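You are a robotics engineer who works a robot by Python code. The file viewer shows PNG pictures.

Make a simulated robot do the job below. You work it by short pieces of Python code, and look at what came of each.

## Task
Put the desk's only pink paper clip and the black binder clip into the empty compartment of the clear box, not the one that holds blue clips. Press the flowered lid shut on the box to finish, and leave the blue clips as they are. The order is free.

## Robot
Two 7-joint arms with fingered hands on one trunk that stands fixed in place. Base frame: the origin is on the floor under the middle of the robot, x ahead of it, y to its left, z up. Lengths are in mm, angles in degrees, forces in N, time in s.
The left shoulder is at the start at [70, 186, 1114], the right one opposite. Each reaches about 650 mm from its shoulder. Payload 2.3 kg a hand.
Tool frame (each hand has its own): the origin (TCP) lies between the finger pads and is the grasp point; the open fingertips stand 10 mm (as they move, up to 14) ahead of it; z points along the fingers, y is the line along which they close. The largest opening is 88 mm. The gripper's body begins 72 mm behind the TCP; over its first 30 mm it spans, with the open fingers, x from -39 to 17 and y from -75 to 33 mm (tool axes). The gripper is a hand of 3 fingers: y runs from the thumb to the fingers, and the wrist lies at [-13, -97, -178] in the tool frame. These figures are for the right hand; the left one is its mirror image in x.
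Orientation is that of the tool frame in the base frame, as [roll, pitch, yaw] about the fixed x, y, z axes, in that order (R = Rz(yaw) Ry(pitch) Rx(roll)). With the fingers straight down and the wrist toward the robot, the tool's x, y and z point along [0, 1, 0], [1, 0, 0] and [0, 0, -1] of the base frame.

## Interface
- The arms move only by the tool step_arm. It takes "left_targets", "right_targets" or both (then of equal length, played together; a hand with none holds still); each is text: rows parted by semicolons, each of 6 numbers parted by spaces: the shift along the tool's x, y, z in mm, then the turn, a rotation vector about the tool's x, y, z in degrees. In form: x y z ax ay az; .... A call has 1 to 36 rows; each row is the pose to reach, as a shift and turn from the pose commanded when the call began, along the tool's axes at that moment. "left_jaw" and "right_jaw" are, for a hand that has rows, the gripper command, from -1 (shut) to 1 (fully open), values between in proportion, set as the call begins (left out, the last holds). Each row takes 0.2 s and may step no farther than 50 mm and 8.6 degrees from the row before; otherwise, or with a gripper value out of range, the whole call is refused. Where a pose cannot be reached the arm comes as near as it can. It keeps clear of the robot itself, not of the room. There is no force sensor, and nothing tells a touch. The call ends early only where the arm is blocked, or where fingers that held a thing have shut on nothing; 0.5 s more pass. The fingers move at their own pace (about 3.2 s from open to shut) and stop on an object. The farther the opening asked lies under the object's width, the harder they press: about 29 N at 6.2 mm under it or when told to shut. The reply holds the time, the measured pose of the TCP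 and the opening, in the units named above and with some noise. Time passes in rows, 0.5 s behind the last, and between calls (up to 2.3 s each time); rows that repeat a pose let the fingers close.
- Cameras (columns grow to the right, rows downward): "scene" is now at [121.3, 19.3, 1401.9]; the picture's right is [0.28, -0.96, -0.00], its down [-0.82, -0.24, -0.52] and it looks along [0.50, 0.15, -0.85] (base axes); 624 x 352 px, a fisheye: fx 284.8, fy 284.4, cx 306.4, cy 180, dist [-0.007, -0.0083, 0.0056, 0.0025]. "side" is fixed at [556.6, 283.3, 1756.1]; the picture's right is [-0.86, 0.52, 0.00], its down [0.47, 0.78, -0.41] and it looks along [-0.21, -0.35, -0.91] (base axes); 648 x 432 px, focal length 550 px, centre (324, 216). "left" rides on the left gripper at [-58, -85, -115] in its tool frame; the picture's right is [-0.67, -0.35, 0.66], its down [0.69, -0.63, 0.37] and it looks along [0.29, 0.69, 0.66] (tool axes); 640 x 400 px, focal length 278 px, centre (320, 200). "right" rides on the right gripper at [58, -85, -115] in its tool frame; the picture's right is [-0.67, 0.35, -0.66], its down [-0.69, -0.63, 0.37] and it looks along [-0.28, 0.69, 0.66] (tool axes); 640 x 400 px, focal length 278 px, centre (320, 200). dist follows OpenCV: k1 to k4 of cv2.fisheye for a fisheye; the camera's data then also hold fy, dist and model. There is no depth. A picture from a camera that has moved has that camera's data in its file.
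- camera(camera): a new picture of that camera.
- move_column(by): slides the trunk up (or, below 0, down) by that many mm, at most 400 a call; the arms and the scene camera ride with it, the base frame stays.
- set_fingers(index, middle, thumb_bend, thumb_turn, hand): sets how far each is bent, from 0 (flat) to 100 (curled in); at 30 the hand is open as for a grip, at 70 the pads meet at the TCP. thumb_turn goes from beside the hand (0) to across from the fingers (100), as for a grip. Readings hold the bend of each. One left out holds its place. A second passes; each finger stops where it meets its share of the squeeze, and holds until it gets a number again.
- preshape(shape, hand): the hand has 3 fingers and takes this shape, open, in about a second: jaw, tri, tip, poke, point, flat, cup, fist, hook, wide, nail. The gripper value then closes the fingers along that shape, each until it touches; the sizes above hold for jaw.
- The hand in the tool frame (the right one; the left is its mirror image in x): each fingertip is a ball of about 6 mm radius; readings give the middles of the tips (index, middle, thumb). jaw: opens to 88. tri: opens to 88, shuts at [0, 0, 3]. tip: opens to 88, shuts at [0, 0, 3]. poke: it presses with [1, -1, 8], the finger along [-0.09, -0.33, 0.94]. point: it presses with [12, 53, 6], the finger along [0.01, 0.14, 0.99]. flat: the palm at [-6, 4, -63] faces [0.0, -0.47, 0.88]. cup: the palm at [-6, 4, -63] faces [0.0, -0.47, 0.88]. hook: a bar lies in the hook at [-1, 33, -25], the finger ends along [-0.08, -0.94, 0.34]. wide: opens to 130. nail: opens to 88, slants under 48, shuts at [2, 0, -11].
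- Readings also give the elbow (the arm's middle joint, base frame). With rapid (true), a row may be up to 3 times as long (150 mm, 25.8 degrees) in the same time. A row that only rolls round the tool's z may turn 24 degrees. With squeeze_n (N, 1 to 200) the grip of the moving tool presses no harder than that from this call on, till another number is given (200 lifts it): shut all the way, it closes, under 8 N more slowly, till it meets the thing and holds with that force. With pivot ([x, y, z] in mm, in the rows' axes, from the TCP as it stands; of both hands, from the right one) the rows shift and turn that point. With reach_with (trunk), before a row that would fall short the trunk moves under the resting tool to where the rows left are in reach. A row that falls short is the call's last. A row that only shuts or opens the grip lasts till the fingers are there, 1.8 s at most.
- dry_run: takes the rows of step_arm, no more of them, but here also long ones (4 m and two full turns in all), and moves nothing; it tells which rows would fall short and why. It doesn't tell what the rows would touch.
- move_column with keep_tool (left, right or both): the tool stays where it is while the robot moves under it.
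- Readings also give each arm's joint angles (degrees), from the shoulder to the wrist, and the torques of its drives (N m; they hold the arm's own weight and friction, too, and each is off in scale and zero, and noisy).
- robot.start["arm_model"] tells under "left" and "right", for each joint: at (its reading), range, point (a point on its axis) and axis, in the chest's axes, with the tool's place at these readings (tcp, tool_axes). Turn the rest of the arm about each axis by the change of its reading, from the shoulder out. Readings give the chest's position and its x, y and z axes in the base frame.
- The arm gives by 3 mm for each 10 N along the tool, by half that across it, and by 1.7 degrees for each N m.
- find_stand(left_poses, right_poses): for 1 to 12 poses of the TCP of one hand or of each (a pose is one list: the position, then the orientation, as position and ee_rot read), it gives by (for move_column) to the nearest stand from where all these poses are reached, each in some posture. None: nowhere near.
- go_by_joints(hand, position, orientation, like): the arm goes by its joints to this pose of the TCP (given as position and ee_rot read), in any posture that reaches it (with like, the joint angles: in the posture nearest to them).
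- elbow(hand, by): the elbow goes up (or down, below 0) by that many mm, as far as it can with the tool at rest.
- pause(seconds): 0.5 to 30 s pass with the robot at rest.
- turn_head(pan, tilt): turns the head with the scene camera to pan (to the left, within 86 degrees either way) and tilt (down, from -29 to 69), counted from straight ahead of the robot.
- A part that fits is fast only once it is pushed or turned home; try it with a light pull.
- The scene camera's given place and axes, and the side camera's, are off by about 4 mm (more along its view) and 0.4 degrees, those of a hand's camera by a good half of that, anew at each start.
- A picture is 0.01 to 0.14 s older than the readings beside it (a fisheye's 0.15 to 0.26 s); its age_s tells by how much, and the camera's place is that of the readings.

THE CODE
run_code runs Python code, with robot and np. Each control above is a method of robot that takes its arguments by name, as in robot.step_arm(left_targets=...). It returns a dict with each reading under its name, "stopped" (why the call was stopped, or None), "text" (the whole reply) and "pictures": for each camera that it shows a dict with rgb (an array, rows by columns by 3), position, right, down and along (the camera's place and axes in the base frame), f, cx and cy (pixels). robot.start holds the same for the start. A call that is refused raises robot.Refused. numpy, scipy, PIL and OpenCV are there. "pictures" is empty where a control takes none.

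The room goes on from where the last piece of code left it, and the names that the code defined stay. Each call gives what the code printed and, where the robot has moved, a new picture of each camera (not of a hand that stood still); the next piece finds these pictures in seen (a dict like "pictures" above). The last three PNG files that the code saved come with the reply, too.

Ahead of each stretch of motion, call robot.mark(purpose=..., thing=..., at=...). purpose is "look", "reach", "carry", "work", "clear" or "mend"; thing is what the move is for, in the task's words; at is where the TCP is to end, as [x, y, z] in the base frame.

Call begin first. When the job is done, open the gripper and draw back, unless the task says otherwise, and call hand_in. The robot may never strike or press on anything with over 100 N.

Request:
begin()

```text
The code runs in /workdir/runs/start0.
time: 0.0
left_position: [361.2, 409.4, 1135.1]
left_ee_rot: [180.0, -0.1, 89.8]
left_grip_width: 87.5
left_shape: jaw
left_bend: [30.0, 30.0, 30.0, 97.0]
left_fingertips: [[-4.5, 48.9, 2.4], [8.9, 49.7, 3.4], [-0.3, -49.9, 0.2]]
left_joint angles: [153.2, 4.4, -69.7, 82.3, -120.0, 73.6, 102.3]
left_joint torques: [5.37, -2.37, -1.13, -2.11, 0.41, -0.07, 0.05]
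left_elbow: [179.3, 221.3, 1313.9]
right_position: [366.6, -239.2, 1134.0]
right_ee_rot: [-179.8, 0.0, 90.1]
right_grip_width: 87.7
right_shape: jaw
right_bend: [30.0, 30.0, 30.0, 97.0]
right_fingertips: [[4.8, 48.7, 2.4], [-8.5, 50.5, 2.9], [0.5, -50.2, 1.5]]
right_joint angles: [164.5, 61.9, 53.7, 111.6, 104.8, 81.8, -136.8]
right_joint torques: [3.45, -2.83, 2.55, -1.41, -0.25, -0.31, 0.1]
right_elbow: [115.3, -378.2, 1231.8]
trunk travel left (down, up): [-672.0, 168.0]
chest position: [2.9, -1.3, 1115.0]
chest axes: [[1.0, 0.0, -0.0034], [0.0, 1.0, 0.0], [0.0034, 0.0, 1.0]]
head pan, tilt: [16.2, 58.3]
at 0 s; pictures: scene, right, left, side
```

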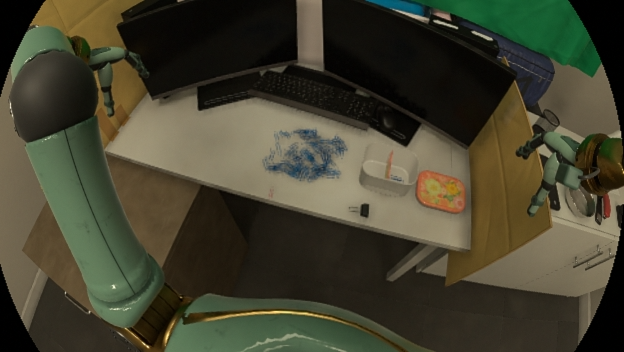

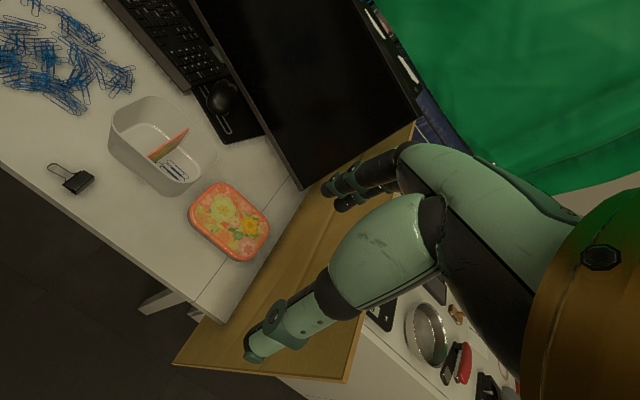

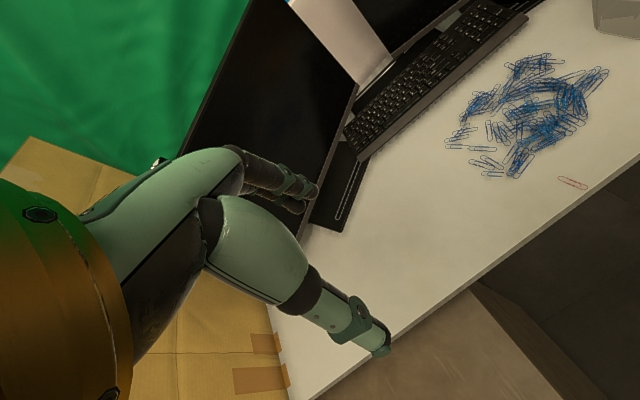

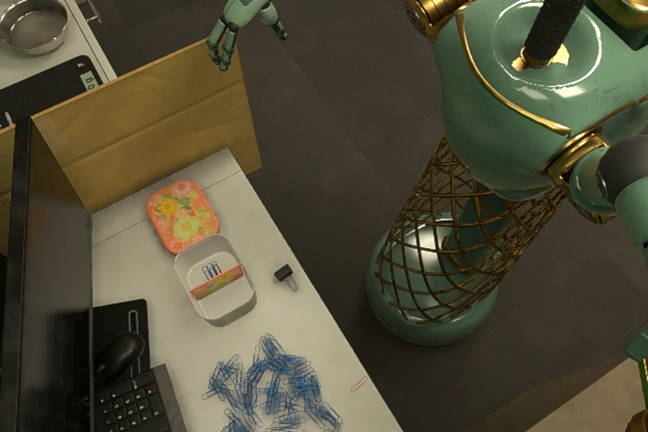

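```python
import cv2, json
from PIL import Image
S=robot.start
print(S.keys())
for k,v in S['pictures'].items():
    print(k,{a:(b if a!='rgb' else b.shape) for a,b in v.items()})
print(S['arm_model'])
def crop(p,box,s,name):
    im=Image.fromarray(p['rgb']).crop(box); im=im.resize((im.width*s,im.height*s),Image.BICUBIC); im.save(name)
P0=S['pictures']
crop(P0['side'],(130,160,390,410),4,'a.png')
crop(P0['right'],(30,70,290,280),4,'b.png')
crop(P0['scene'],(250,110,490,250),5,'c.png')
```

```text
dict_keys(['stopped', 'text', 'time', 'left_position', 'left_ee_rot', 'left_grip_width', 'left_shape', 'left_bend', 'left_fingertips', 'left_joint angles', 'left_joint torques', 'left_elbow', 'right_position', 'right_ee_rot', 'right_grip_width', 'right_shape', 'right_bend', 'right_fingertips', 'right_joint angles', 'right_joint torques', 'right_elbow', 'trunk travel left (down, up)', 'chest position', 'chest axes', 'head pan, tilt', 'pictures', 'arm_model'])
scene {'position': array([ 121.3,   19.3, 1401.9]), 'right': array([ 0.2793, -0.9602, -0.001 ]), 'down': array([-0.8183, -0.2375, -0.5234]), 'along': array([ 0.5023,  0.147 , -0.8521]), 'f': 284.8, 'cx': 306.4, 'cy': 180.0, 'fy': 284.4, 'dist': array([-0.007 , -0.0083,  0.0056,  0.0025]), 'model': 'fisheye', 'age_s': 0.167, 'rgb': (352, 624, 3)}
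right {'position': array([ 281.8, -179.9, 1248.9]), 'right': array([ 0.3513, -0.6687,  0.6552]), 'down': array([-0.6291, -0.687 , -0.3637]), 'along': array([ 0.6933, -0.2844, -0.6621]), 'f': 277.8, 'cx': 320.0, 'cy': 200.0, 'age_s': 0.053, 'rgb': (400, 640, 3)}
left {'position': array([ 276.4,  350.5, 1248.9]), 'right': array([-0.3478, -0.6672, -0.6587]), 'down': array([-0.6289,  0.6871, -0.3639]), 'along': array([ 0.6954,  0.2876, -0.6586]), 'f': 277.8, 'cx': 320.0, 'cy': 200.0, 'age_s': 0.035, 'rgb': (400, 640, 3)}
side {'position': array([ 556.6,  283.3, 1756.1]), 'right': array([-0.8556,  0.5176,  0.    ]), 'down': array([ 0.471 ,  0.7785, -0.4148]), 'along': array([-0.2147, -0.3549, -0.9099]), 'f': 550.3, 'cx': 324.0, 'cy': 216.0, 'age_s': 0.025, 'rgb': (432, 648, 3)}
{'left': {'at': [153.24, 4.38, -69.69, 82.29, -120.03, 73.59, 102.34], 'range': [[-66.0, 170.0], [-23.0, 147.0], [-147.0, 147.0], [2.0, 144.0], [-164.0, 164.0], [-115.0, 115.0], [-172.0, 172.0]], 'point': [[66.2, 132.2, -0.1], [66.2, 186.0, -0.1], [96.8, 191.2, 61.2], [174.6, 225.0, 198.9], [206.6, 287.2, 213.4], [254.9, 421.7, 199.3], [288.2, 421.8, 155.6]], 'axis': [[0.0, -1.0, 0.0], [-0.8944, 0.0, 0.4472], [-0.4459, -0.0765, -0.8918], [-0.8507, 0.3461, 0.3957], [-0.3358, -0.9369, 0.0977], [-0.776, 0.2163, -0.5925], [-0.6071, -0.0011, 0.7946]], 'slides': [False, False, False, False, False, False, False], 'tcp': [352.9, 409.3, 22.1], 'tool_axes': [[0.0014, 1.0, 0.0025], [1.0, -0.0015, 0.0066], [0.0066, 0.0025, -1.0]]}, 'right': {'at': [164.54, 61.86, 53.65, 111.59, 104.78, 81.82, -136.8], 'range': [[-66.0, 170.0], [-23.0, 147.0], [-147.0, 147.0], [2.0, 144.0], [-164.0, 164.0], [-115.0, 115.0], [-172.0, 172.0]], 'point': [[66.2, -132.2, -0.1], [66.2, -185.9, -0.1], [74.7, -246.4, 31.2], [112.1, -378.9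, 116.3], [165.7, -348.8, 152.4], [260.5, -251.4, 199.0], [293.9, -251.4, 155.3]], 'axis': [[0.0, -1.0, 0.0], [0.9647, 0.0, -0.2632], [0.1241, -0.8817, 0.4551], [-0.6395, 0.2796, 0.7162], [0.6598, 0.6777, 0.3246], [-0.5447, 0.7289, -0.4148], [0.6062, 0.0005, -0.7953]], 'slides': [False, False, False, False, False, False, False], 'tcp': [358.4, -238.6, 21.8], 'tool_axes': [[-0.0003, 1.0, 0.0003], [1.0, 0.0003, 0.0056], [0.0056, 0.0003, -1.0]]}}
at 0 s; pictures: a.png, b.png, c.png
```

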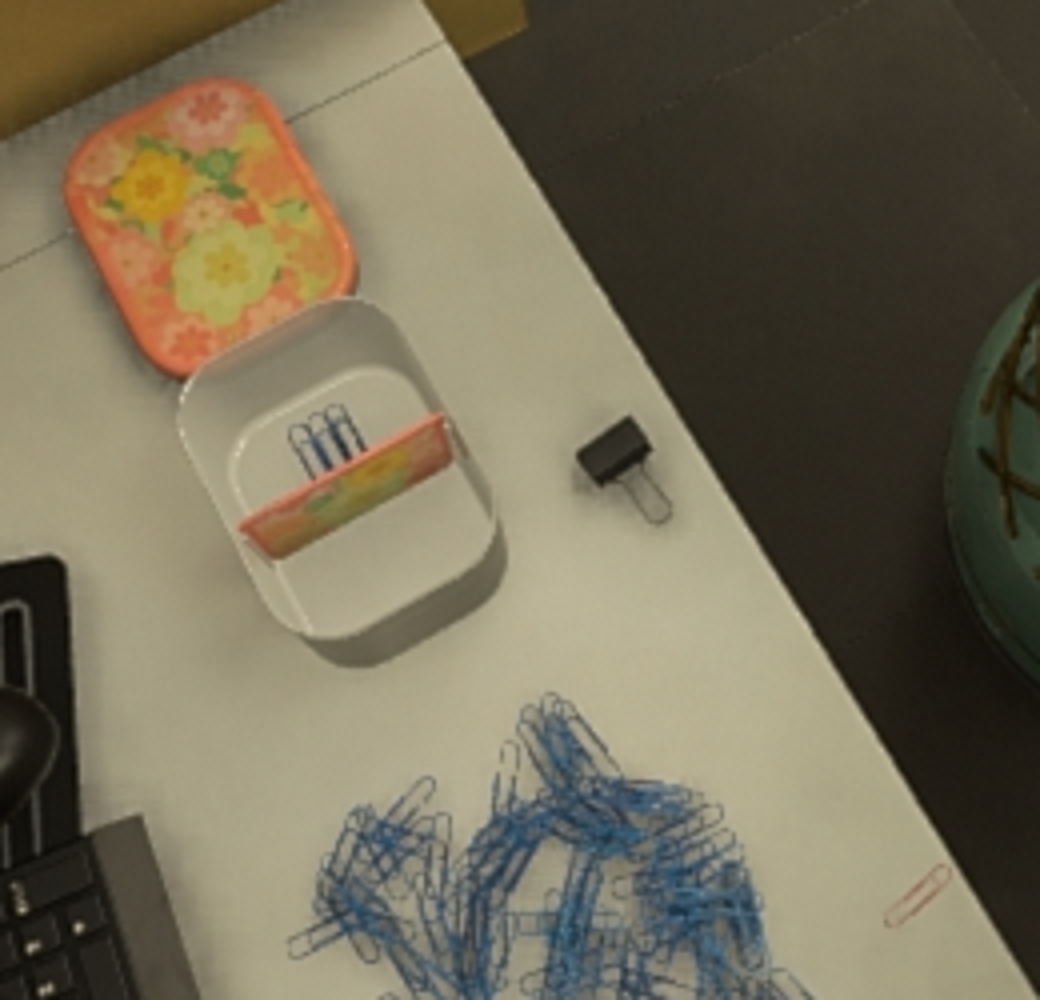

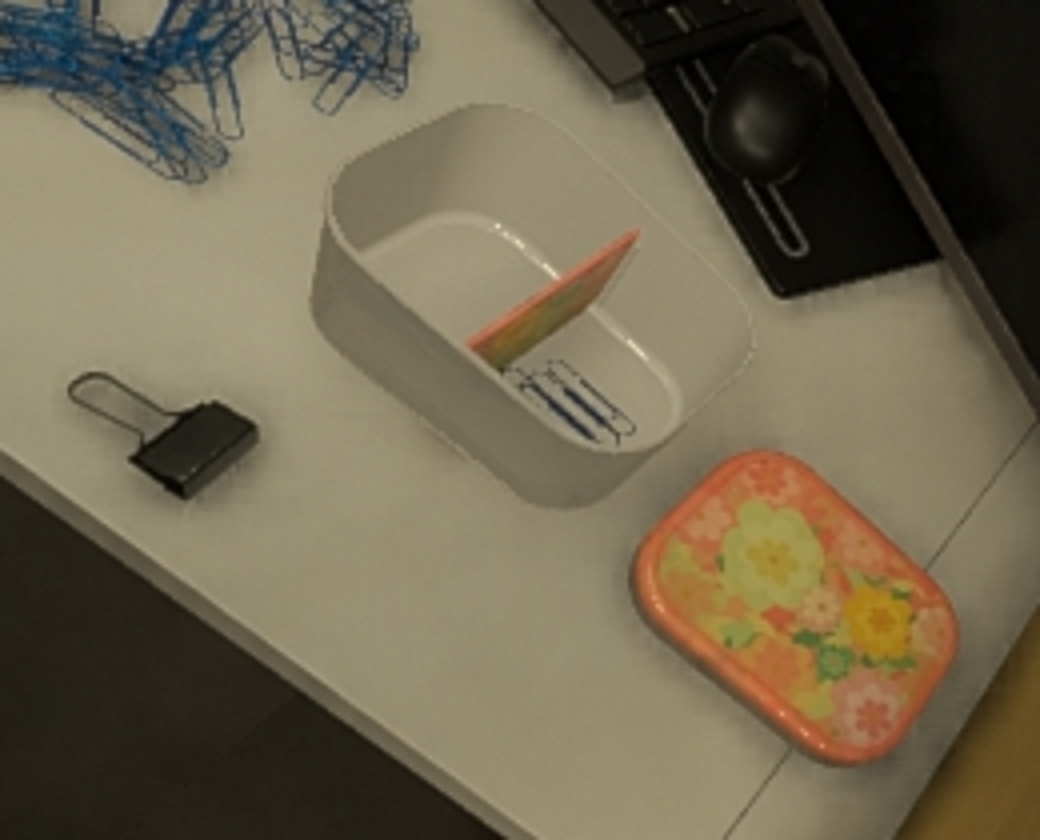

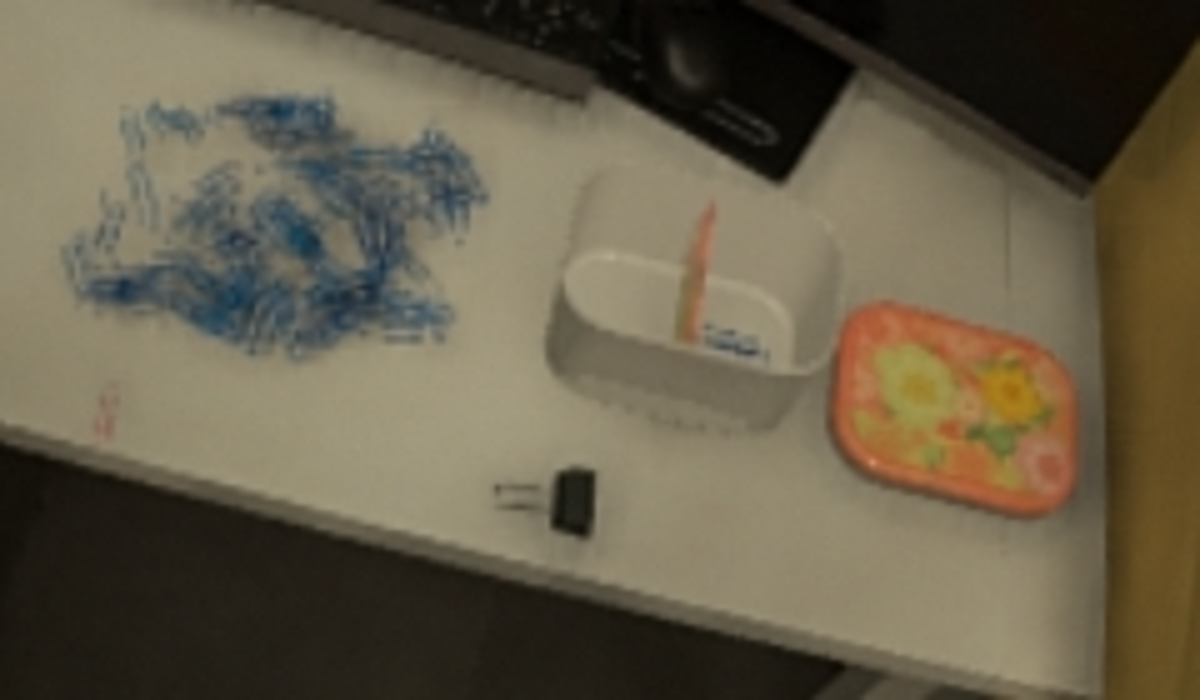

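```python
from scipy.spatial.transform import Rotation as Rot
np.set_printoptions(precision=1,suppress=True)
def ray(p,u,v):
    if p.get('model')=='fisheye':
        K=np.array([[p['f'],0,p['cx']],[0,p['fy'],p['cy']],[0,0,1]])
        x,y=cv2.fisheye.undistortPoints(np.array([[[u,v]]],float),K,np.array(p['dist'],float))[0,0]
    else:
        x=(u-p['cx'])/p['f'];y=(v-p['cy'])/p['f']
    d=p['along']+x*p['right']+y*p['down']
    return np.array(p['position'],float),d/np.linalg.norm(d)
def proj(p,X):
    X=np.atleast_2d(np.array(X,float))-p['position']
    c=np.stack([X@p['right'],X@p['down'],X@p['along']],1)
    if p.get('model')=='fisheye':
        K=np.array([[p['f'],0,p['cx']],[0,p['fy'],p['cy']],[0,0,1]])
        return cv2.fisheye.distortPoints((c[:,:2]/c[:,2:])[None],K,np.array(p['dist'],float))[0]
    return np.stack([p['cx']+p['f']*c[:,0]/c[:,2],p['cy']+p['f']*c[:,1]/c[:,2]],1)
def tri(obs):
    A=np.zeros((3,3));b=np.zeros(3);rs=[]
    for p,u,v in obs:
        o,d=ray(p,u,v);M=np.eye(3)-np.outer(d,d);A+=M;b+=M@o;rs.append((o,M))
    X=np.linalg.solve(A,b)
    return X,np.array([np.linalg.norm(M@(X-o)) for o,M in rs])
def onz(p,u,v,z):
    o,d=ray(p,u,v);return o+d*(z-o[2])/d[2]
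sd,sc,rt,lf=P0['side'],P0['scene'],P0['right'],P0['left']
# crop coords -> pixel coords (pixel index centre convention unknown; use continuous)
A=lambda x,y:(sd,130+x/4,160+y/4)
B=lambda x,y:(rt,30+x/4,70+y/4)
C=lambda x,y:(sc,250+x/5,110+y/5)
print('yellow flower',tri([A(150,186),B(880,622),C(1010,392)]))
print('green flower',tri([A(228,266),B(772,558),C(918,385)]))
print('pink flower',tri([A(207,106),B(872,716),C(1046,466)]))
print('div far',tri([A(241,527),B(638,232),C(714,203)]))
print('div near',tri([A(443,416),B(468,346),C(692,343)]))
print('binder body',tri([A(614,449),B(190,440),C(573,498)]))
print('binder handle',tri([A(662,520),B(74,380),C(496,497)]))
print('pink',tri([A(917,895),C(106,412),(lf,572.5,183)]))
print('mat corner',tri([A(62,558),B(782,297),C(780,182)]))
crop(lf,(430,30,640,230),5,'a.png')
```

```text
yellow flower (array([ 579.9, -275.1,  775.2]), array([1.9, 3.9, 5. ]))
green flower (array([ 565.7, -215.6,  777.8]), array([1.6, 3.7, 4.1]))
pink flower (array([ 537. , -298.6,  777.6]), array([2.6, 4.1, 6. ]))
div far (array([614.1, -76.9, 824.4]), array([1.5, 3.4, 2.4]))
div near (array([516.7, -75.9, 829.6]), array([3.7, 5.3, 3.7]))
binder body (array([451. , -39.2, 771.1]), array([2.2, 3.2, 4.3]))
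binder handle (array([447.2,  -0.8, 760. ]), array([1.8, 2.4, 3.4]))
pink (array([437.6, 205.8, 763.9]), array([3.7, 1.4, 4.1]))
mat corner (array([ 694.9, -128. ,  765.1]), array([1.8, 4.9, 5.1]))
at 0 s; pictures: a.png
```

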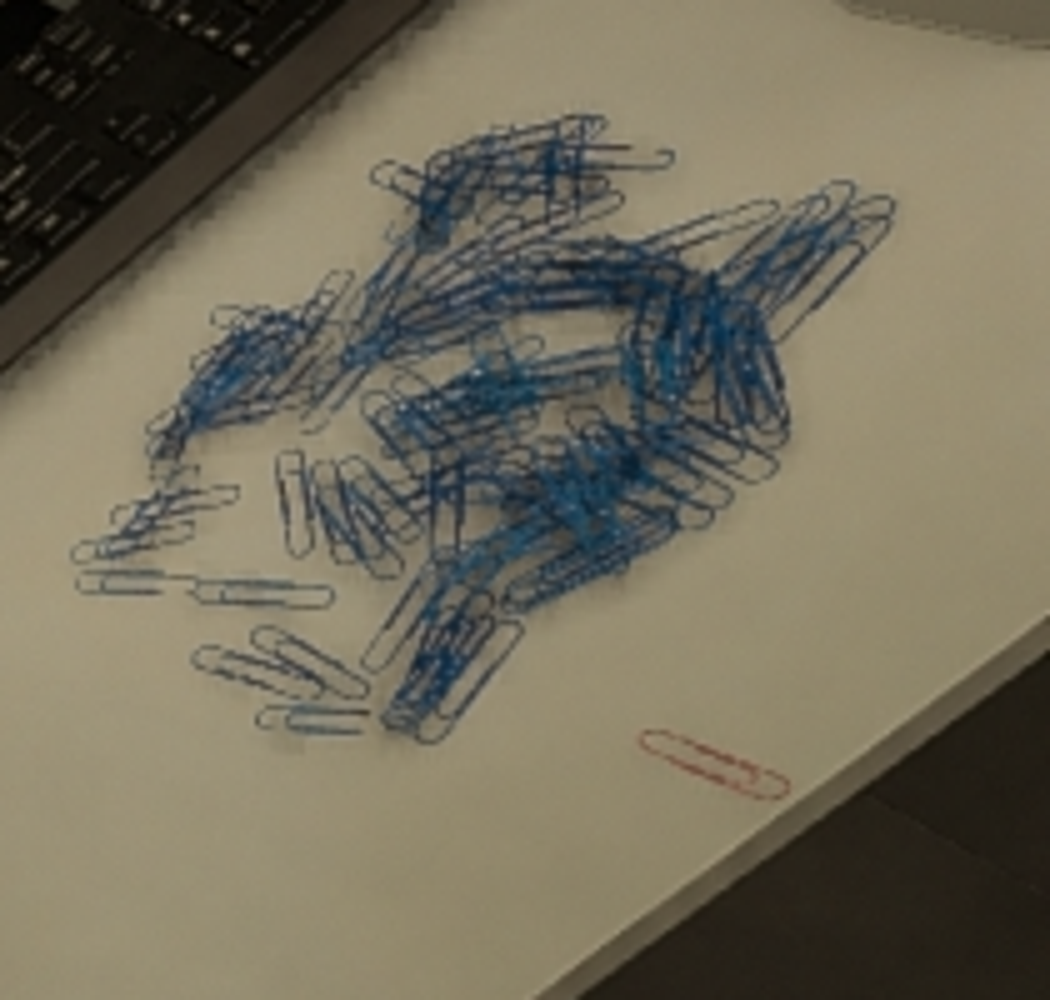

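```python
def ortho(p,z,xr,yr,s=2,grid=50):
    # image: up=+x, left=+y
    xs=np.arange(xr[1],xr[0],-1/s);ys=np.arange(yr[1],yr[0],-1/s)
    XX,YY=np.meshgrid(xs,ys,indexing='ij')
    uv=proj(p,np.stack([XX.ravel(),YY.ravel(),np.full(XX.size,z)],1)).reshape(*XX.shape,2).astype(np.float32)-0.5
    im=cv2.remap(p['rgb'],uv[...,0],uv[...,1],cv2.INTER_CUBIC).copy()
    if grid:
        ov=im.copy()
        for x in range(int(np.ceil(xr[0]/grid)*grid),int(xr[1])+1,grid):
            r=int((xr[1]-x)*s);cv2.line(ov,(0,r),(im.shape[1],r),(0,255,255),1);cv2.putText(im,str(x),(2,r-2),0,0.45,(255,255,0),1);cv2.putText(ov,str(x),(2,r-2),0,0.45,(255,255,0),1)
        for y in range(int(np.ceil(yr[0]/grid)*grid),int(yr[1])+1,grid):
            c=int((yr[1]-y)*s);cv2.line(ov,(c,0),(c,im.shape[0]),(0,255,255),1);cv2.putText(im,str(y),(c+2,12),0,0.45,(255,255,0),1);cv2.putText(ov,str(y),(c+2,12),0,0.45,(255,255,0),1)
        im=cv2.addWeighted(im,0.75,ov,0.25,0)
    return im
def save(im,n): Image.fromarray(im).save(n)
xr=(390,720);yr=(-360,300)
save(np.vstack([ortho(sd,760,xr,yr),ortho(sc,760,xr,yr)]),'a.png')
save(np.vstack([ortho(rt,760,xr,yr),ortho(lf,760,xr,yr)]),'b.png')
```

```text
at 0 s; pictures: a.png, b.png
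```

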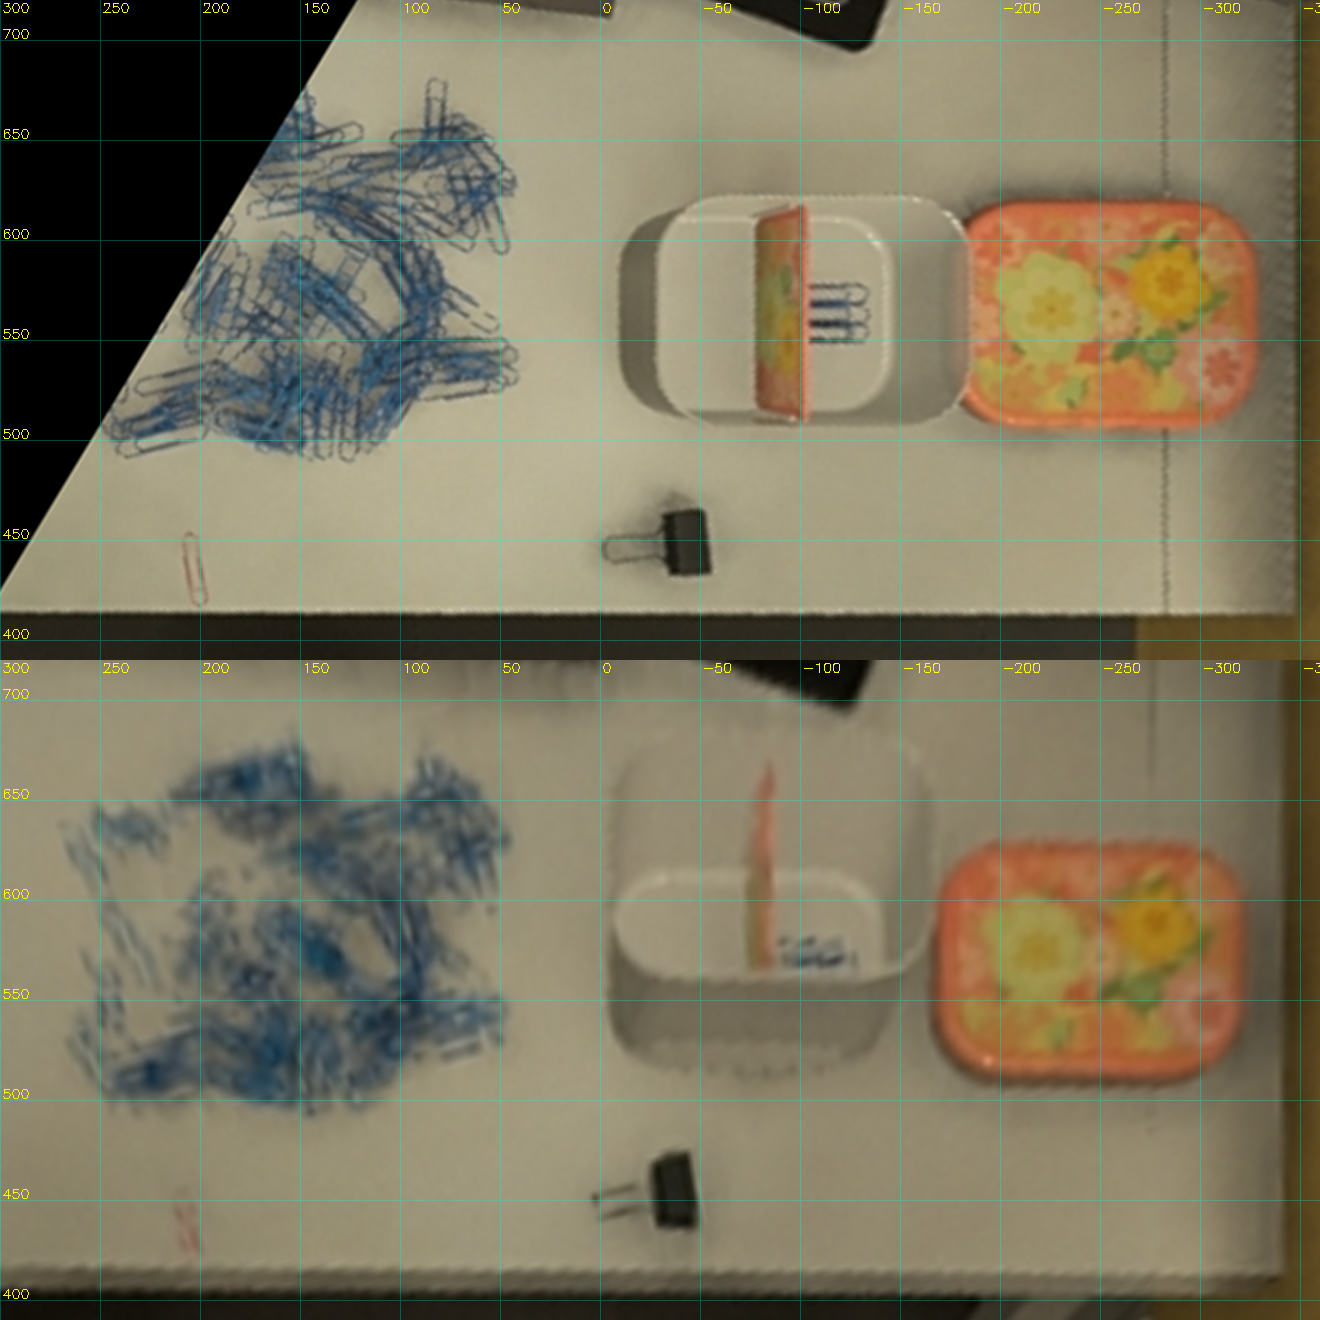

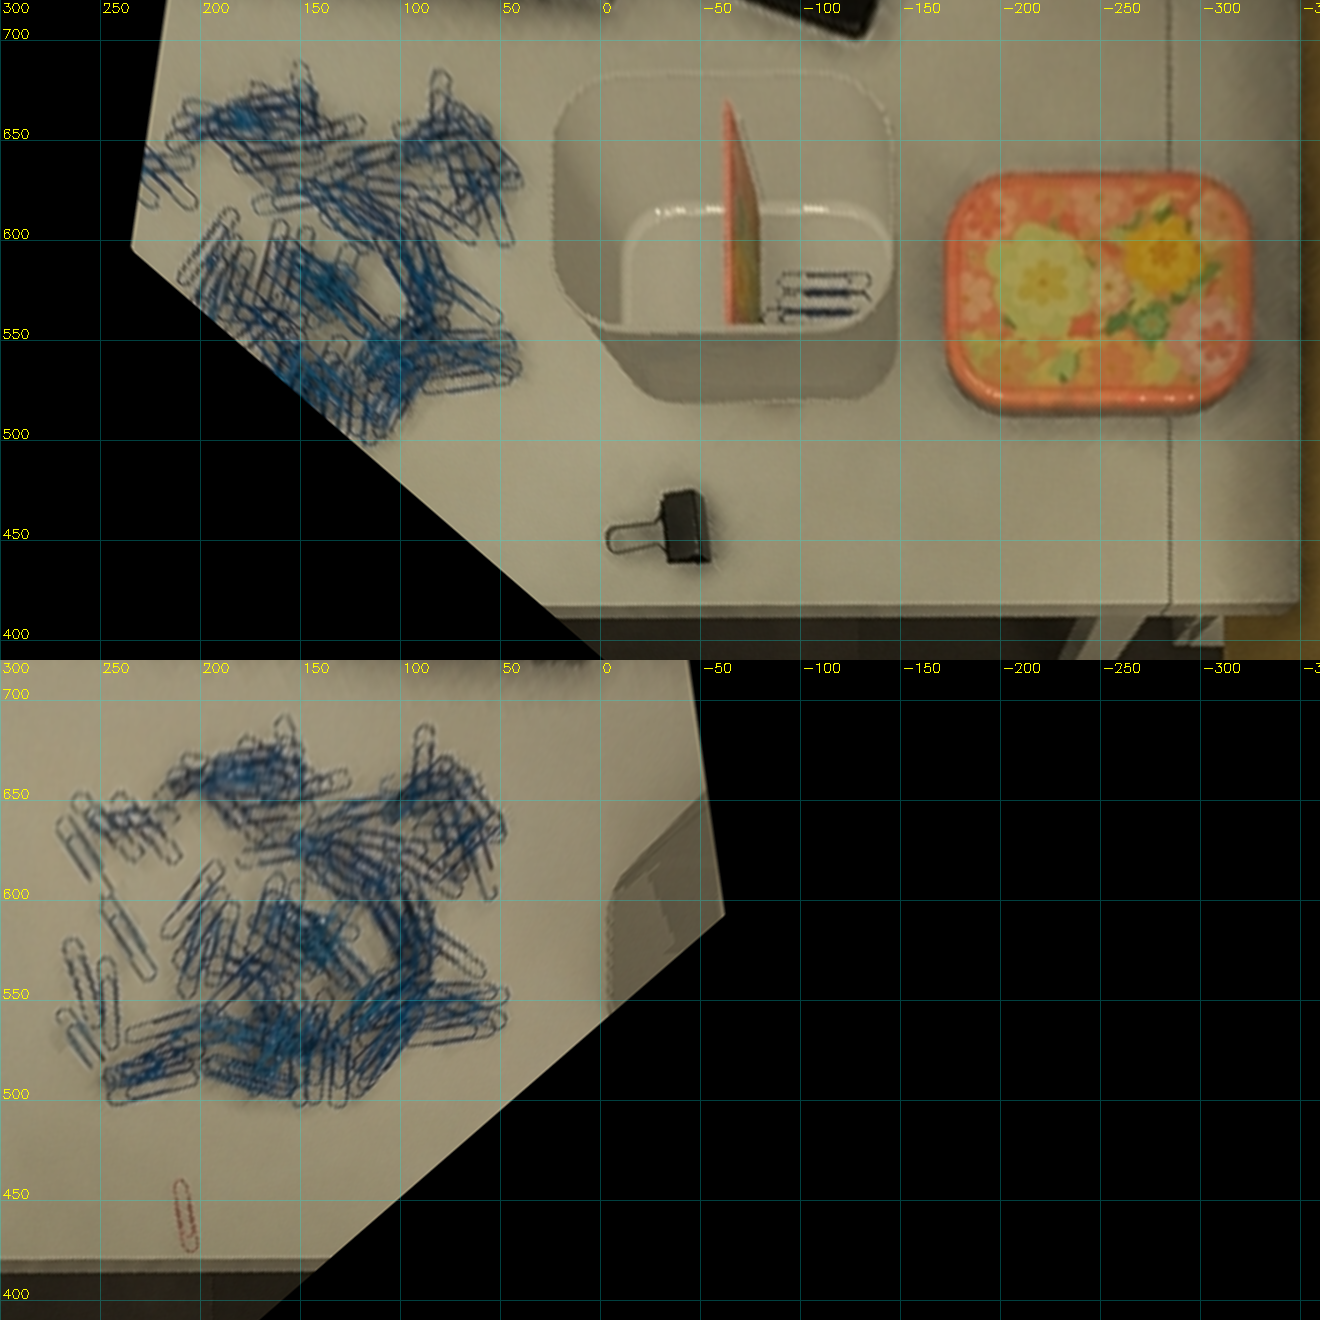

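```python
R0=np.array([[0,1,0],[1,0,0],[0,0,-1.]]).T
def Rt(yaw=0,tilt=0,side=0):
    # yaw about base z from the default; tilt>0: fingers point toward tool +y (forward); side: about tool y
    return Rot.from_euler('z',yaw,degrees=True).as_matrix()@Rot.from_euler('y',-tilt,degrees=True).as_matrix()@Rot.from_euler('x',side,degrees=True).as_matrix()@R0
def rpy(R): return list(Rot.from_matrix(R).as_euler('xyz',degrees=True))
def Rm(e): return Rot.from_euler('xyz',e,degrees=True).as_matrix()
def pose(p,R): return [float(a) for a in list(p)+rpy(R)]
L=[pose([438,205,760],Rt(-80)),pose([438,205,860],Rt(-80)),pose([570,-43,860],Rt(-15,10)),pose([570,-43,785],Rt(-15,10))]
Rr=[pose([451,-40,770],Rt(5)),pose([565,-43,790],Rt(0)),pose([565,-43,870],Rt(0)),pose([563,-245,765],Rt(0)),pose([565,-77,860],Rt(0)),pose([565,-77,820],Rt(0))]
print(robot.find_stand(left_poses=L)['text'])
print(robot.find_stand(right_poses=Rr)['text'])
print(robot.find_stand(left_poses=L,right_poses=Rr)['text'])
print('monitor corner low',tri([(rt,303,190),C(1085,195)]))
print('monitor corner top',tri([(rt,416,121),(sc,516,76),(sd,25,119)]))
print('cardboard near top',tri([(rt,346,382),(sc,551,226)]))
print('cardboard near low',tri([(rt,173,364),(sc,446,286),(sd,261,168)]))
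```

```text
by: None
by: None
by: None
monitor corner low (array([ 744.9, -326.8,  781.1]), array([5.9, 5.9]))
monitor corner top (array([ 685.2, -308.2, 1113.7]), array([1.6, 3.2, 1.7]))
cardboard near top (array([ 355.3, -361.3, 1053.5]), array([3.3, 3.3]))
cardboard near low (array([ 350.7, -353.9,  602.2]), array([4.6, 3.1, 2.6]))
at 0 s; pictures: scene, side
```

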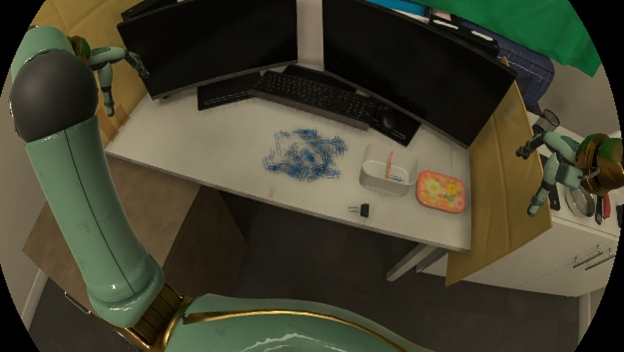

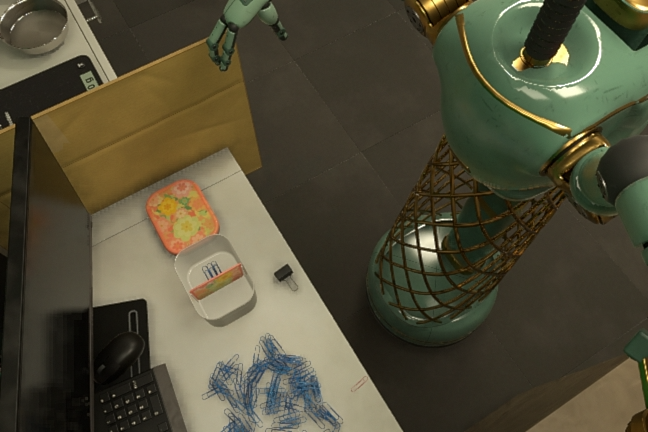

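```python
print(Rt(0),rpy(Rt(0)))
for p in L: print('L',np.round(p),robot.find_stand(left_poses=[p])['text'])
for p in Rr: print('R',np.round(p),robot.find_stand(right_poses=[p])['text'])
AM=S['arm_model']
def fk(h,q,pts=False):
    m=AM[h];T=np.eye(4);out=[]
    for i in range(7):
        a=np.array(m['axis'][i]);a=a/np.linalg.norm(a);p=np.array(m['point'][i])
        out.append(T[:3,:3]@p+T[:3,3])
        R=Rot.from_rotvec(a*np.radians(q[i]-m['at'][i])).as_matrix()
        Ti=np.eye(4);Ti[:3,:3]=R;Ti[:3,3]=p-R@p;T=T@Ti
    P=T[:3,:3]@np.array(m['tcp'])+T[:3,3];R=T[:3,:3]@np.array(m['tool_axes']).T
    return (P,R,out) if pts else (P,R)
for e in [2,10,20,30,50]:
    q=list(AM['right']['at']);q[3]=e
    o=fk('right',q,True)[2];print(e,np.linalg.norm(o[5]-o[1]))
```

```text
[[ 0.  1.  0.]
 [ 1.  0.  0.]
 [ 0.  0. -1.]] [np.float64(180.0), np.float64(0.0), np.float64(90.0)]
L [438. 205. 760. 180.   0.  10.] by: -200.0
L [438. 205. 860. 180.   0.  10.] by: -100.0
L [570. -43. 860. 170.   0.  75.] by: None
L [570. -43. 785. 170.   0.  75.] by: None
R [451. -40. 770. 180.   0.  95.] by: 0.0
R [565. -43. 790. 180.   0.  90.] by: None
R [565. -43. 870. 180.   0.  90.] by: -100.0
R [ 563. -245.  765.  180.    0.   90.] by: -200.0
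R [565. -77. 860. 180.   0.  90.] by: -100.0
R [565. -77. 820. 180.   0.  90.] by: -100.0
2 440.7517997177287
10 442.3557079969559
20 441.33485395725137
30 436.96055370959976
50 418.31084308043444
at 0 s; pictures: scene, side
```

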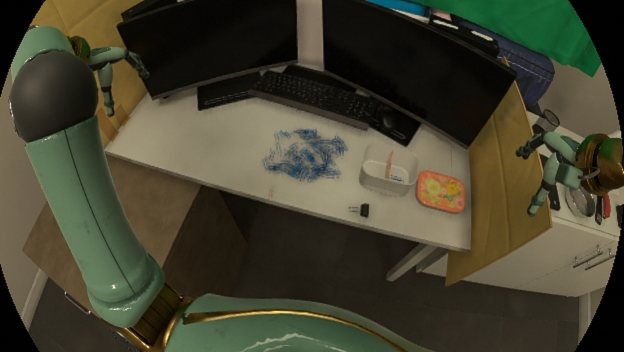

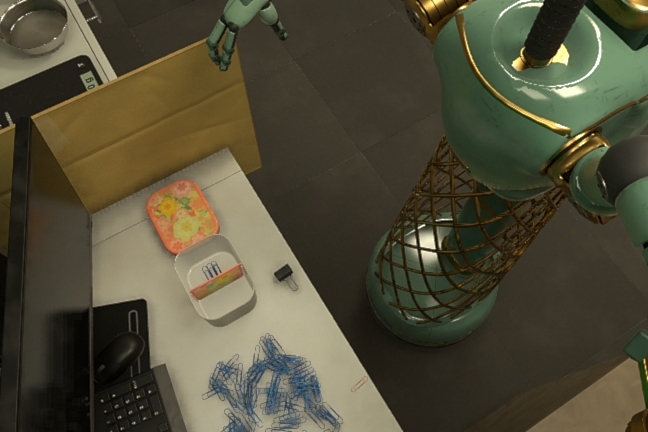

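```python
from scipy.optimize import least_squares
CH=np.array(S['chest position']);CA=np.array(S['chest axes']).T
def ik(h,P,R,by,q0,w=0.02):
    rg=np.array(AM[h]['range']);Pc=CA.T@(np.array(P)-CH-[0,0,by]);Rc=CA.T@R
    def f(q):
        p,r=fk(h,q);return np.r_[p-Pc,3*np.degrees(Rot.from_matrix(r@Rc.T).as_rotvec()),w*(q-q0)]
    s=least_squares(f,np.clip(q0,rg[:,0]+2.1,rg[:,1]-2.1),bounds=(rg[:,0]+2,rg[:,1]-2))
    return s.x,np.linalg.norm(s.fun[:6])
def follow(h,ways,by,q0=None):
    q=np.array(AM[h]['at'] if q0 is None else q0,float)
    p,r=fk(h,q);p=CA@p+CH+[0,0,by];r=CA@r
    for P,R in ways:
        rv=Rot.from_matrix(R@r.T).as_rotvec();em=0
        for t in np.linspace(0,1,7)[1:]:
            q,e=ik(h,p+(np.array(P)-p)*t,Rot.from_rotvec(rv*t).as_matrix()@r,by,q);em=max(em,e)
        p=np.array(P,float);r=R
        o=fk(h,q,True)[2]
        print(h,by,P,q,'err',round(em,1),'reach',round(np.linalg.norm(o[5]-o[1])),'elbow',CA@o[3]+CH+[0,0,by])
for by in (-150,-180):
    follow('left',[([438,205,840],Rt(-80)),([438,205,755],Rt(-80)),([438,205,850],Rt(-80)),([570,-43,860],Rt(-15,20)),([570,-43,785],Rt(-10,20))],by)
    follow('right',[([451,-40,850],Rt(5)),([451,-40,770],Rt(5)),([565,-43,860],Rt(0,8)),([565,-43,780],Rt(0,8)),([563,-245,850],Rt(0)),([563,-245,760],Rt(0)),([565,-77,845],Rt(0))],by)
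```

```text
left -150 [438, 205, 840] [ 128.5    2.2  -29.7   70.  -121.6   81.6   57.4] err 0.0 reach 387 elbow [ 260.   204.8 1091.2]
left -150 [438, 205, 755] [ 117.     4.4  -25.8   71.3 -117.4   71.9   48.4] err 0.0 reach 385 elbow [ 281.   212.2 1049.6]
left -150 [438, 205, 850] [ 129.6    2.   -30.1   69.2 -122.    83.    58.6] err 0.0 reach 388 elbow [ 257.7  204.3 1094.8]
left -150 [570, -43, 860] [126.1 -18.1  21.1  62.9 -74.6 -14.1  74.7] err 0.0 reach 400 elbow [ 255.4  105.6 1073.9]
left -150 [570, -43, 785] [ 113.6  -21.    19.9   60.5 -107.7  -20.7  109.3] err 0.0 reach 403 elbow [ 270.9   95.3 1029.4]
right -150 [451, -40, 850] [ 129.4   16.2   55.6   99.7   86.8   53.3 -100.4] err 0.0 reach 319 elbow [ 251.4 -232.7 1097.4]
right -150 [451, -40, 770] [118.7  13.2  49.4 101.8  68.9  48.3 -84.7] err 0.0 reach 313 elbow [ 275.2 -222.2 1060.6]
right -150 [565, -43, 860] [ 115.4    5.4   56.7   61.5   87.4   50.4 -117.1] err 0.0 reach 402 elbow [ 282.  -189.7 1051.7]
right -150 [565, -43, 780] [ 106.7    4.    50.3   63.7   76.    42.6 -103.7] err 0.0 reach 398 elbow [ 293.2 -185.3 1016.6]
right -150 [563, -245, 850] [ 112.8   34.4   59.5   57.4  101.8   51.4 -157.9] err 0.0 reach 408 elbow [ 258.  -300.1 1031.5]
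right -150 [563, -245, 760] [ 102.3   34.8   55.3   60.    95.5   37.9 -150.7] err 0.0 reach 404 elbow [ 266.2 -302.   994.2]
right -150 [565, -77, 845] [ 111.3    8.1   59.1   52.7   97.5   54.5 -133.5] err 0.0 reach 415 elbow [ 287.1 -199.9 1037. ]
left -180 [438, 205, 840] [ 131.3    1.7  -31.3   67.2 -122.4   86.1   61.2] err 0.0 reach 392 elbow [ 253.5  203.3 1070.7]
left -180 [438, 205, 755] [ 121.4    3.1  -27.7   72.  -118.4   75.3   51. ] err 0.0 reach 383 elbow [ 274.1  207.9 1036.2]
left -180 [438, 205, 850] [ 132.2    1.6  -31.7   65.9 -122.7   87.5   62.6] err 0.0 reach 394 elbow [ 251.5  203.3 1073.4]
left -180 [570, -43, 860] [126.4 -11.7  33.   60.9 -76.  -22.9  65.1] err 0.1 reach 403 elbow [ 258.8  125.9 1050.6]
left -180 [570, -43, 785] [119.2 -21.   20.1  61.9 -96.4 -19.3  99.8] err 0.0 reach 401 elbow [ 263.6   95.3 1018.7]
right -180 [451, -40, 850] [ 133.1   16.4   57.2   96.9   93.5   55.6 -106.4] err 0.0 reach 327 elbow [ 242.  -233.1 1079.2]
right -180 [451, -40, 770] [124.1  13.7  50.3 101.9  76.5  48.4 -90. ] err 0.0 reach 313 elbow [ 264.9 -224.1 1049.6]
right -180 [565, -43, 860] [ 118.4    4.7   57.9   58.1   92.7   53.2 -122.7] err 0.0 reach 407 elbow [ 277.  -186.2 1033.1]
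right -180 [565, -43, 780] [ 111.1    4.3   51.    64.    81.7   44.3 -108.2] err 0.0 reach 398 elbow [ 288.5 -186.5 1003.8]
right -180 [563, -245, 850] [ 115.7   32.7   60.5   53.4  104.7   55.9 -161.2] err 0.0 reach 414 elbow [ 257.4 -293.9 1012.6]
right -180 [563, -245, 760] [ 106.5   35.1   55.8   60.6   97.9   41.9 -152.7] err 0.0 reach 403 elbow [ 262.7 -303.3  978.7]
right -180 [565, -77, 845] [ 114.1    6.9   60.3   48.6  101.4   58.2 -138.1] err 0.0 reach 420 elbow [ 283.4 -194.5 1017.9]
at 0 s; pictures: none, as the robot has not moved
```

```python
print('left desk corner',onz(sc,108,153,760),onz(lf,300,399,760))
robot.mark(purpose='reach',thing='pink paper clip',at=[438,205,760])
r=robot.move_column(by=-160)
print(r['text'])
```

```text
left desk corner [413.8 819.6 760. ] [427.8 814.7 760. ]
time: 2.3
left_position: [361.4, 409.2, 974.3]
left_ee_rot: [-179.9, -0.2, 89.8]
left_grip_width: 87.5
left_shape: jaw
left_bend: [30.0, 30.0, 30.0, 97.0]
left_fingertips: [[-4.5, 48.9, 2.4], [8.9, 49.7, 3.4], [-0.3, -49.9, 0.2]]
left_joint angles: [153.3, 4.4, -69.6, 81.9, -120.3, 73.6, 102.7]
left_joint torques: [5.62, -2.0, -1.07, -1.8, 0.38, -0.14, 0.08]
left_elbow: [179.0, 225.5, 1152.0]
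right_position: [366.2, -238.5, 974.5]
right_ee_rot: [-179.8, 0.0, 90.1]
right_grip_width: 87.6
right_shape: jaw
right_bend: [30.0, 30.0, 30.0, 97.0]
right_fingertips: [[4.8, 48.7, 2.4], [-8.5, 50.5, 2.9], [0.5, -50.2, 1.5]]
right_joint angles: [164.4, 61.7, 53.8, 111.2, 104.9, 81.8, -137.0]
right_joint torques: [3.06, -2.37, 2.51, -1.13, -0.32, -0.32, 0.14]
right_elbow: [115.5, -375.4, 1071.5]
trunk travel left (down, up): [-512.0, 328.0]
chest position: [4.5, -0.0, 954.6]
chest axes: [[1.0, 0.0, -0.0037], [0.0, 1.0, 0.0], [0.0037, 0.0, 1.0]]
head pan, tilt: [16.2, 58.3]
at 2 s; pictures: scene, right, left, side
```

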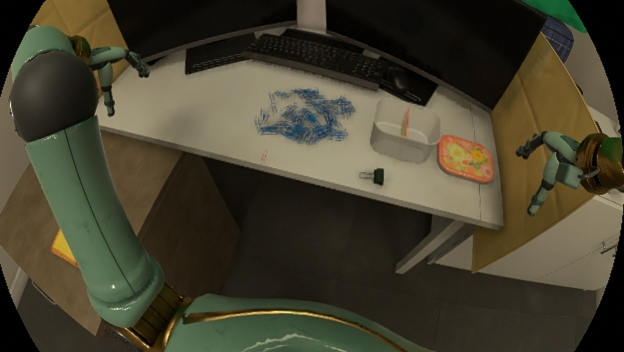

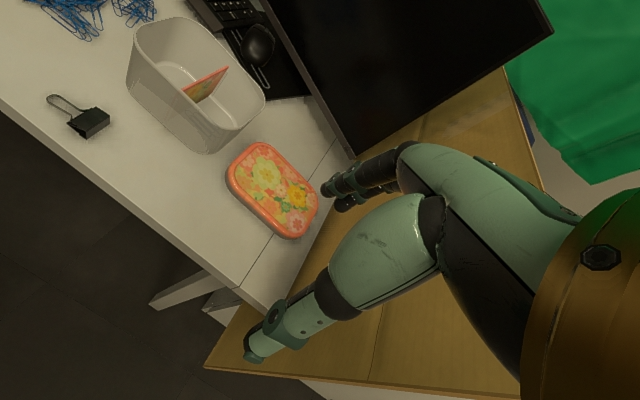

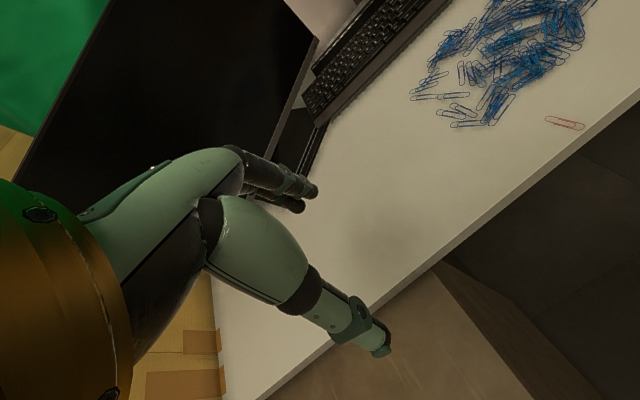

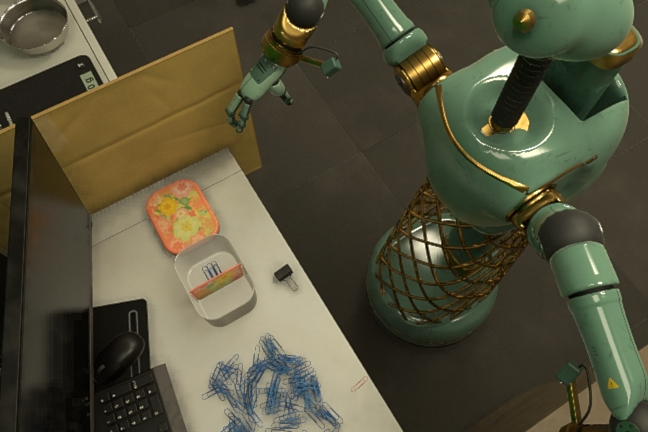

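```python
P1=dict(seen)
ST={'r':r}
CMD={h:(np.array(r[h+'_position']),Rm(r[h+'_ee_rot'])) for h in ('left','right')}
def rows_txt(h,poses):
    p0,R_0=CMD[h]
    return '; '.join(' '.join('%.2f'%v for v in np.r_[R_0.T@(np.array(p)-p0),np.degrees(Rot.from_matrix(R_0.T@R).as_rotvec())]) for p,R in poses)
def path(h,ways,step=30,astep=6.5,ease=True,blend=0):
    # dense polyline through ways, optionally rounded, resampled
    pts=[CMD[h]]+[(np.array(p,float),R) for p,R in ways]
    Rb=CMD[h][1];D=[]
    for (pa,Ra),(pb,Rb_) in zip(pts[:-1],pts[1:]):
        rv=Rot.from_matrix(Ra.T@Rb_).as_rotvec()
        n=max(np.linalg.norm(pb-pa)/step,np.degrees(np.linalg.norm(rv))/astep,0.05)
        for t in np.linspace(0,1,max(2,int(n*40)),endpoint=False):
            D.append(np.r_[pa+(pb-pa)*t,Rot.from_matrix(Rb.T@Ra@Rot.from_rotvec(rv*t).as_matrix()).as_rotvec()])
    D.append(np.r_[pts[-1][0],Rot.from_matrix(Rb.T@pts[-1][1]).as_rotvec()]);D=np.array(D)
    if blend:
        k=int(blend*40);k=min(k,len(D)-1)
        E=np.vstack([2*D[0]-D[k:0:-1],D,2*D[-1]-D[-2:-k-2:-1]])
        w=np.hanning(2*k+1);w/=w.sum()
        D=np.stack([np.convolve(E[:,j],w,'valid') for j in range(6)],1)
    n=max(1,int(np.ceil(len(D)/40)))
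    if ease and n>=3:
        v=np.r_[0.5,np.ones(n-1),0.6,0.3]
    else: v=np.ones(n)
    ts=np.cumsum(v)/v.sum()
    out=[]
    for t in ts:
        d=D[int(round(t*(len(D)-1)))];out.append((d[:3],Rb@Rot.from_rotvec(d[3:]).as_matrix()))
    return out
def show(r,h):
    print('stopped:',r['stopped'],'t',r['time'])
    for k in ('position','ee_rot','grip_width','bend','fingertips','joint angles','joint torques','elbow'): print(' ',k,r[h+'_'+k])
    print('  chest',r['chest position'],' cmd',CMD[h][0])
def go(h,poses,jaw=None,quiet=False,**kw):
    a={h+'_targets':rows_txt(h,poses)}
    if jaw is not None: a[h+'_jaw']=float(jaw)
    r=robot.step_arm(**a,**kw);ST['r']=r
    CMD[h]=(np.array(poses[-1][0],float),poses[-1][1])
    if r['stopped']:
        print(r['text']);CMD[h]=(np.array(r[h+'_position']),Rm(r[h+'_ee_rot']))
    elif not quiet: show(r,h)
    return r
def dry(h,poses): print(robot.dry_run(**{h+'_targets':rows_txt(h,poses)})['text'])
jw=lambda w,m=88: 2*w/m-1
dry('left',[([438,206,820],Rt(-80)),([438,206,750],Rt(-80)),([438,206,850],Rt(-80)),([570,-43,860],Rt(-15,18)),([570,-43,780],Rt(-15,18))])
dry('left',[([438,206,820],Rt(-80)),([438,206,750],Rt(-80)),([438,206,850],Rt(-80)),([570,-43,860],Rt(-15,13)),([570,-43,780],Rt(-15,13))])
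print(tri([(lf,430+641/5,30+739/5),(P1['left'],544.5,118.5)]),tri([(lf,430+789/5,30+790/5),(P1['left'],584.5,127.5)]))
crop(P1['left'],(530,100,600,145),12,'a.png')
crop(P1['right'],(30,0,340,250),4,'b.png')
```

```text
left hand would fall short: row 4, 5 (row 4: the arm would meet the robot's body; short by 57.0 mm and 13.0 degrees; another posture of the arm reaches the last pose; with reach_with the robot looks for a place from which the rows are in reach)
left fingertips at the last pose, as now bent (base frame): [[614.0, -60.0, 794.0], [618.0, -46.0, 794.0], [524.0, -31.0, 764.0]]
left hand would fall short: row 4, 5 (row 4: the arm would meet the robot's body; short by 66.0 mm and 15.0 degrees; another posture of the arm reaches the last pose; with reach_with the robot looks for a place from which the rows are in reach)
left fingertips at the last pose, as now bent (base frame): [[615.0, -60.0, 790.0], [619.0, -47.0, 789.0], [523.0, -30.0, 769.0]]
(array([464.9, 206.5, 744.4]), array([0.9, 0.9])) (array([429.8, 196.3, 740. ]), array([1.2, 1.2]))
at 2 s; pictures: scene, side, a.png, b.png
```

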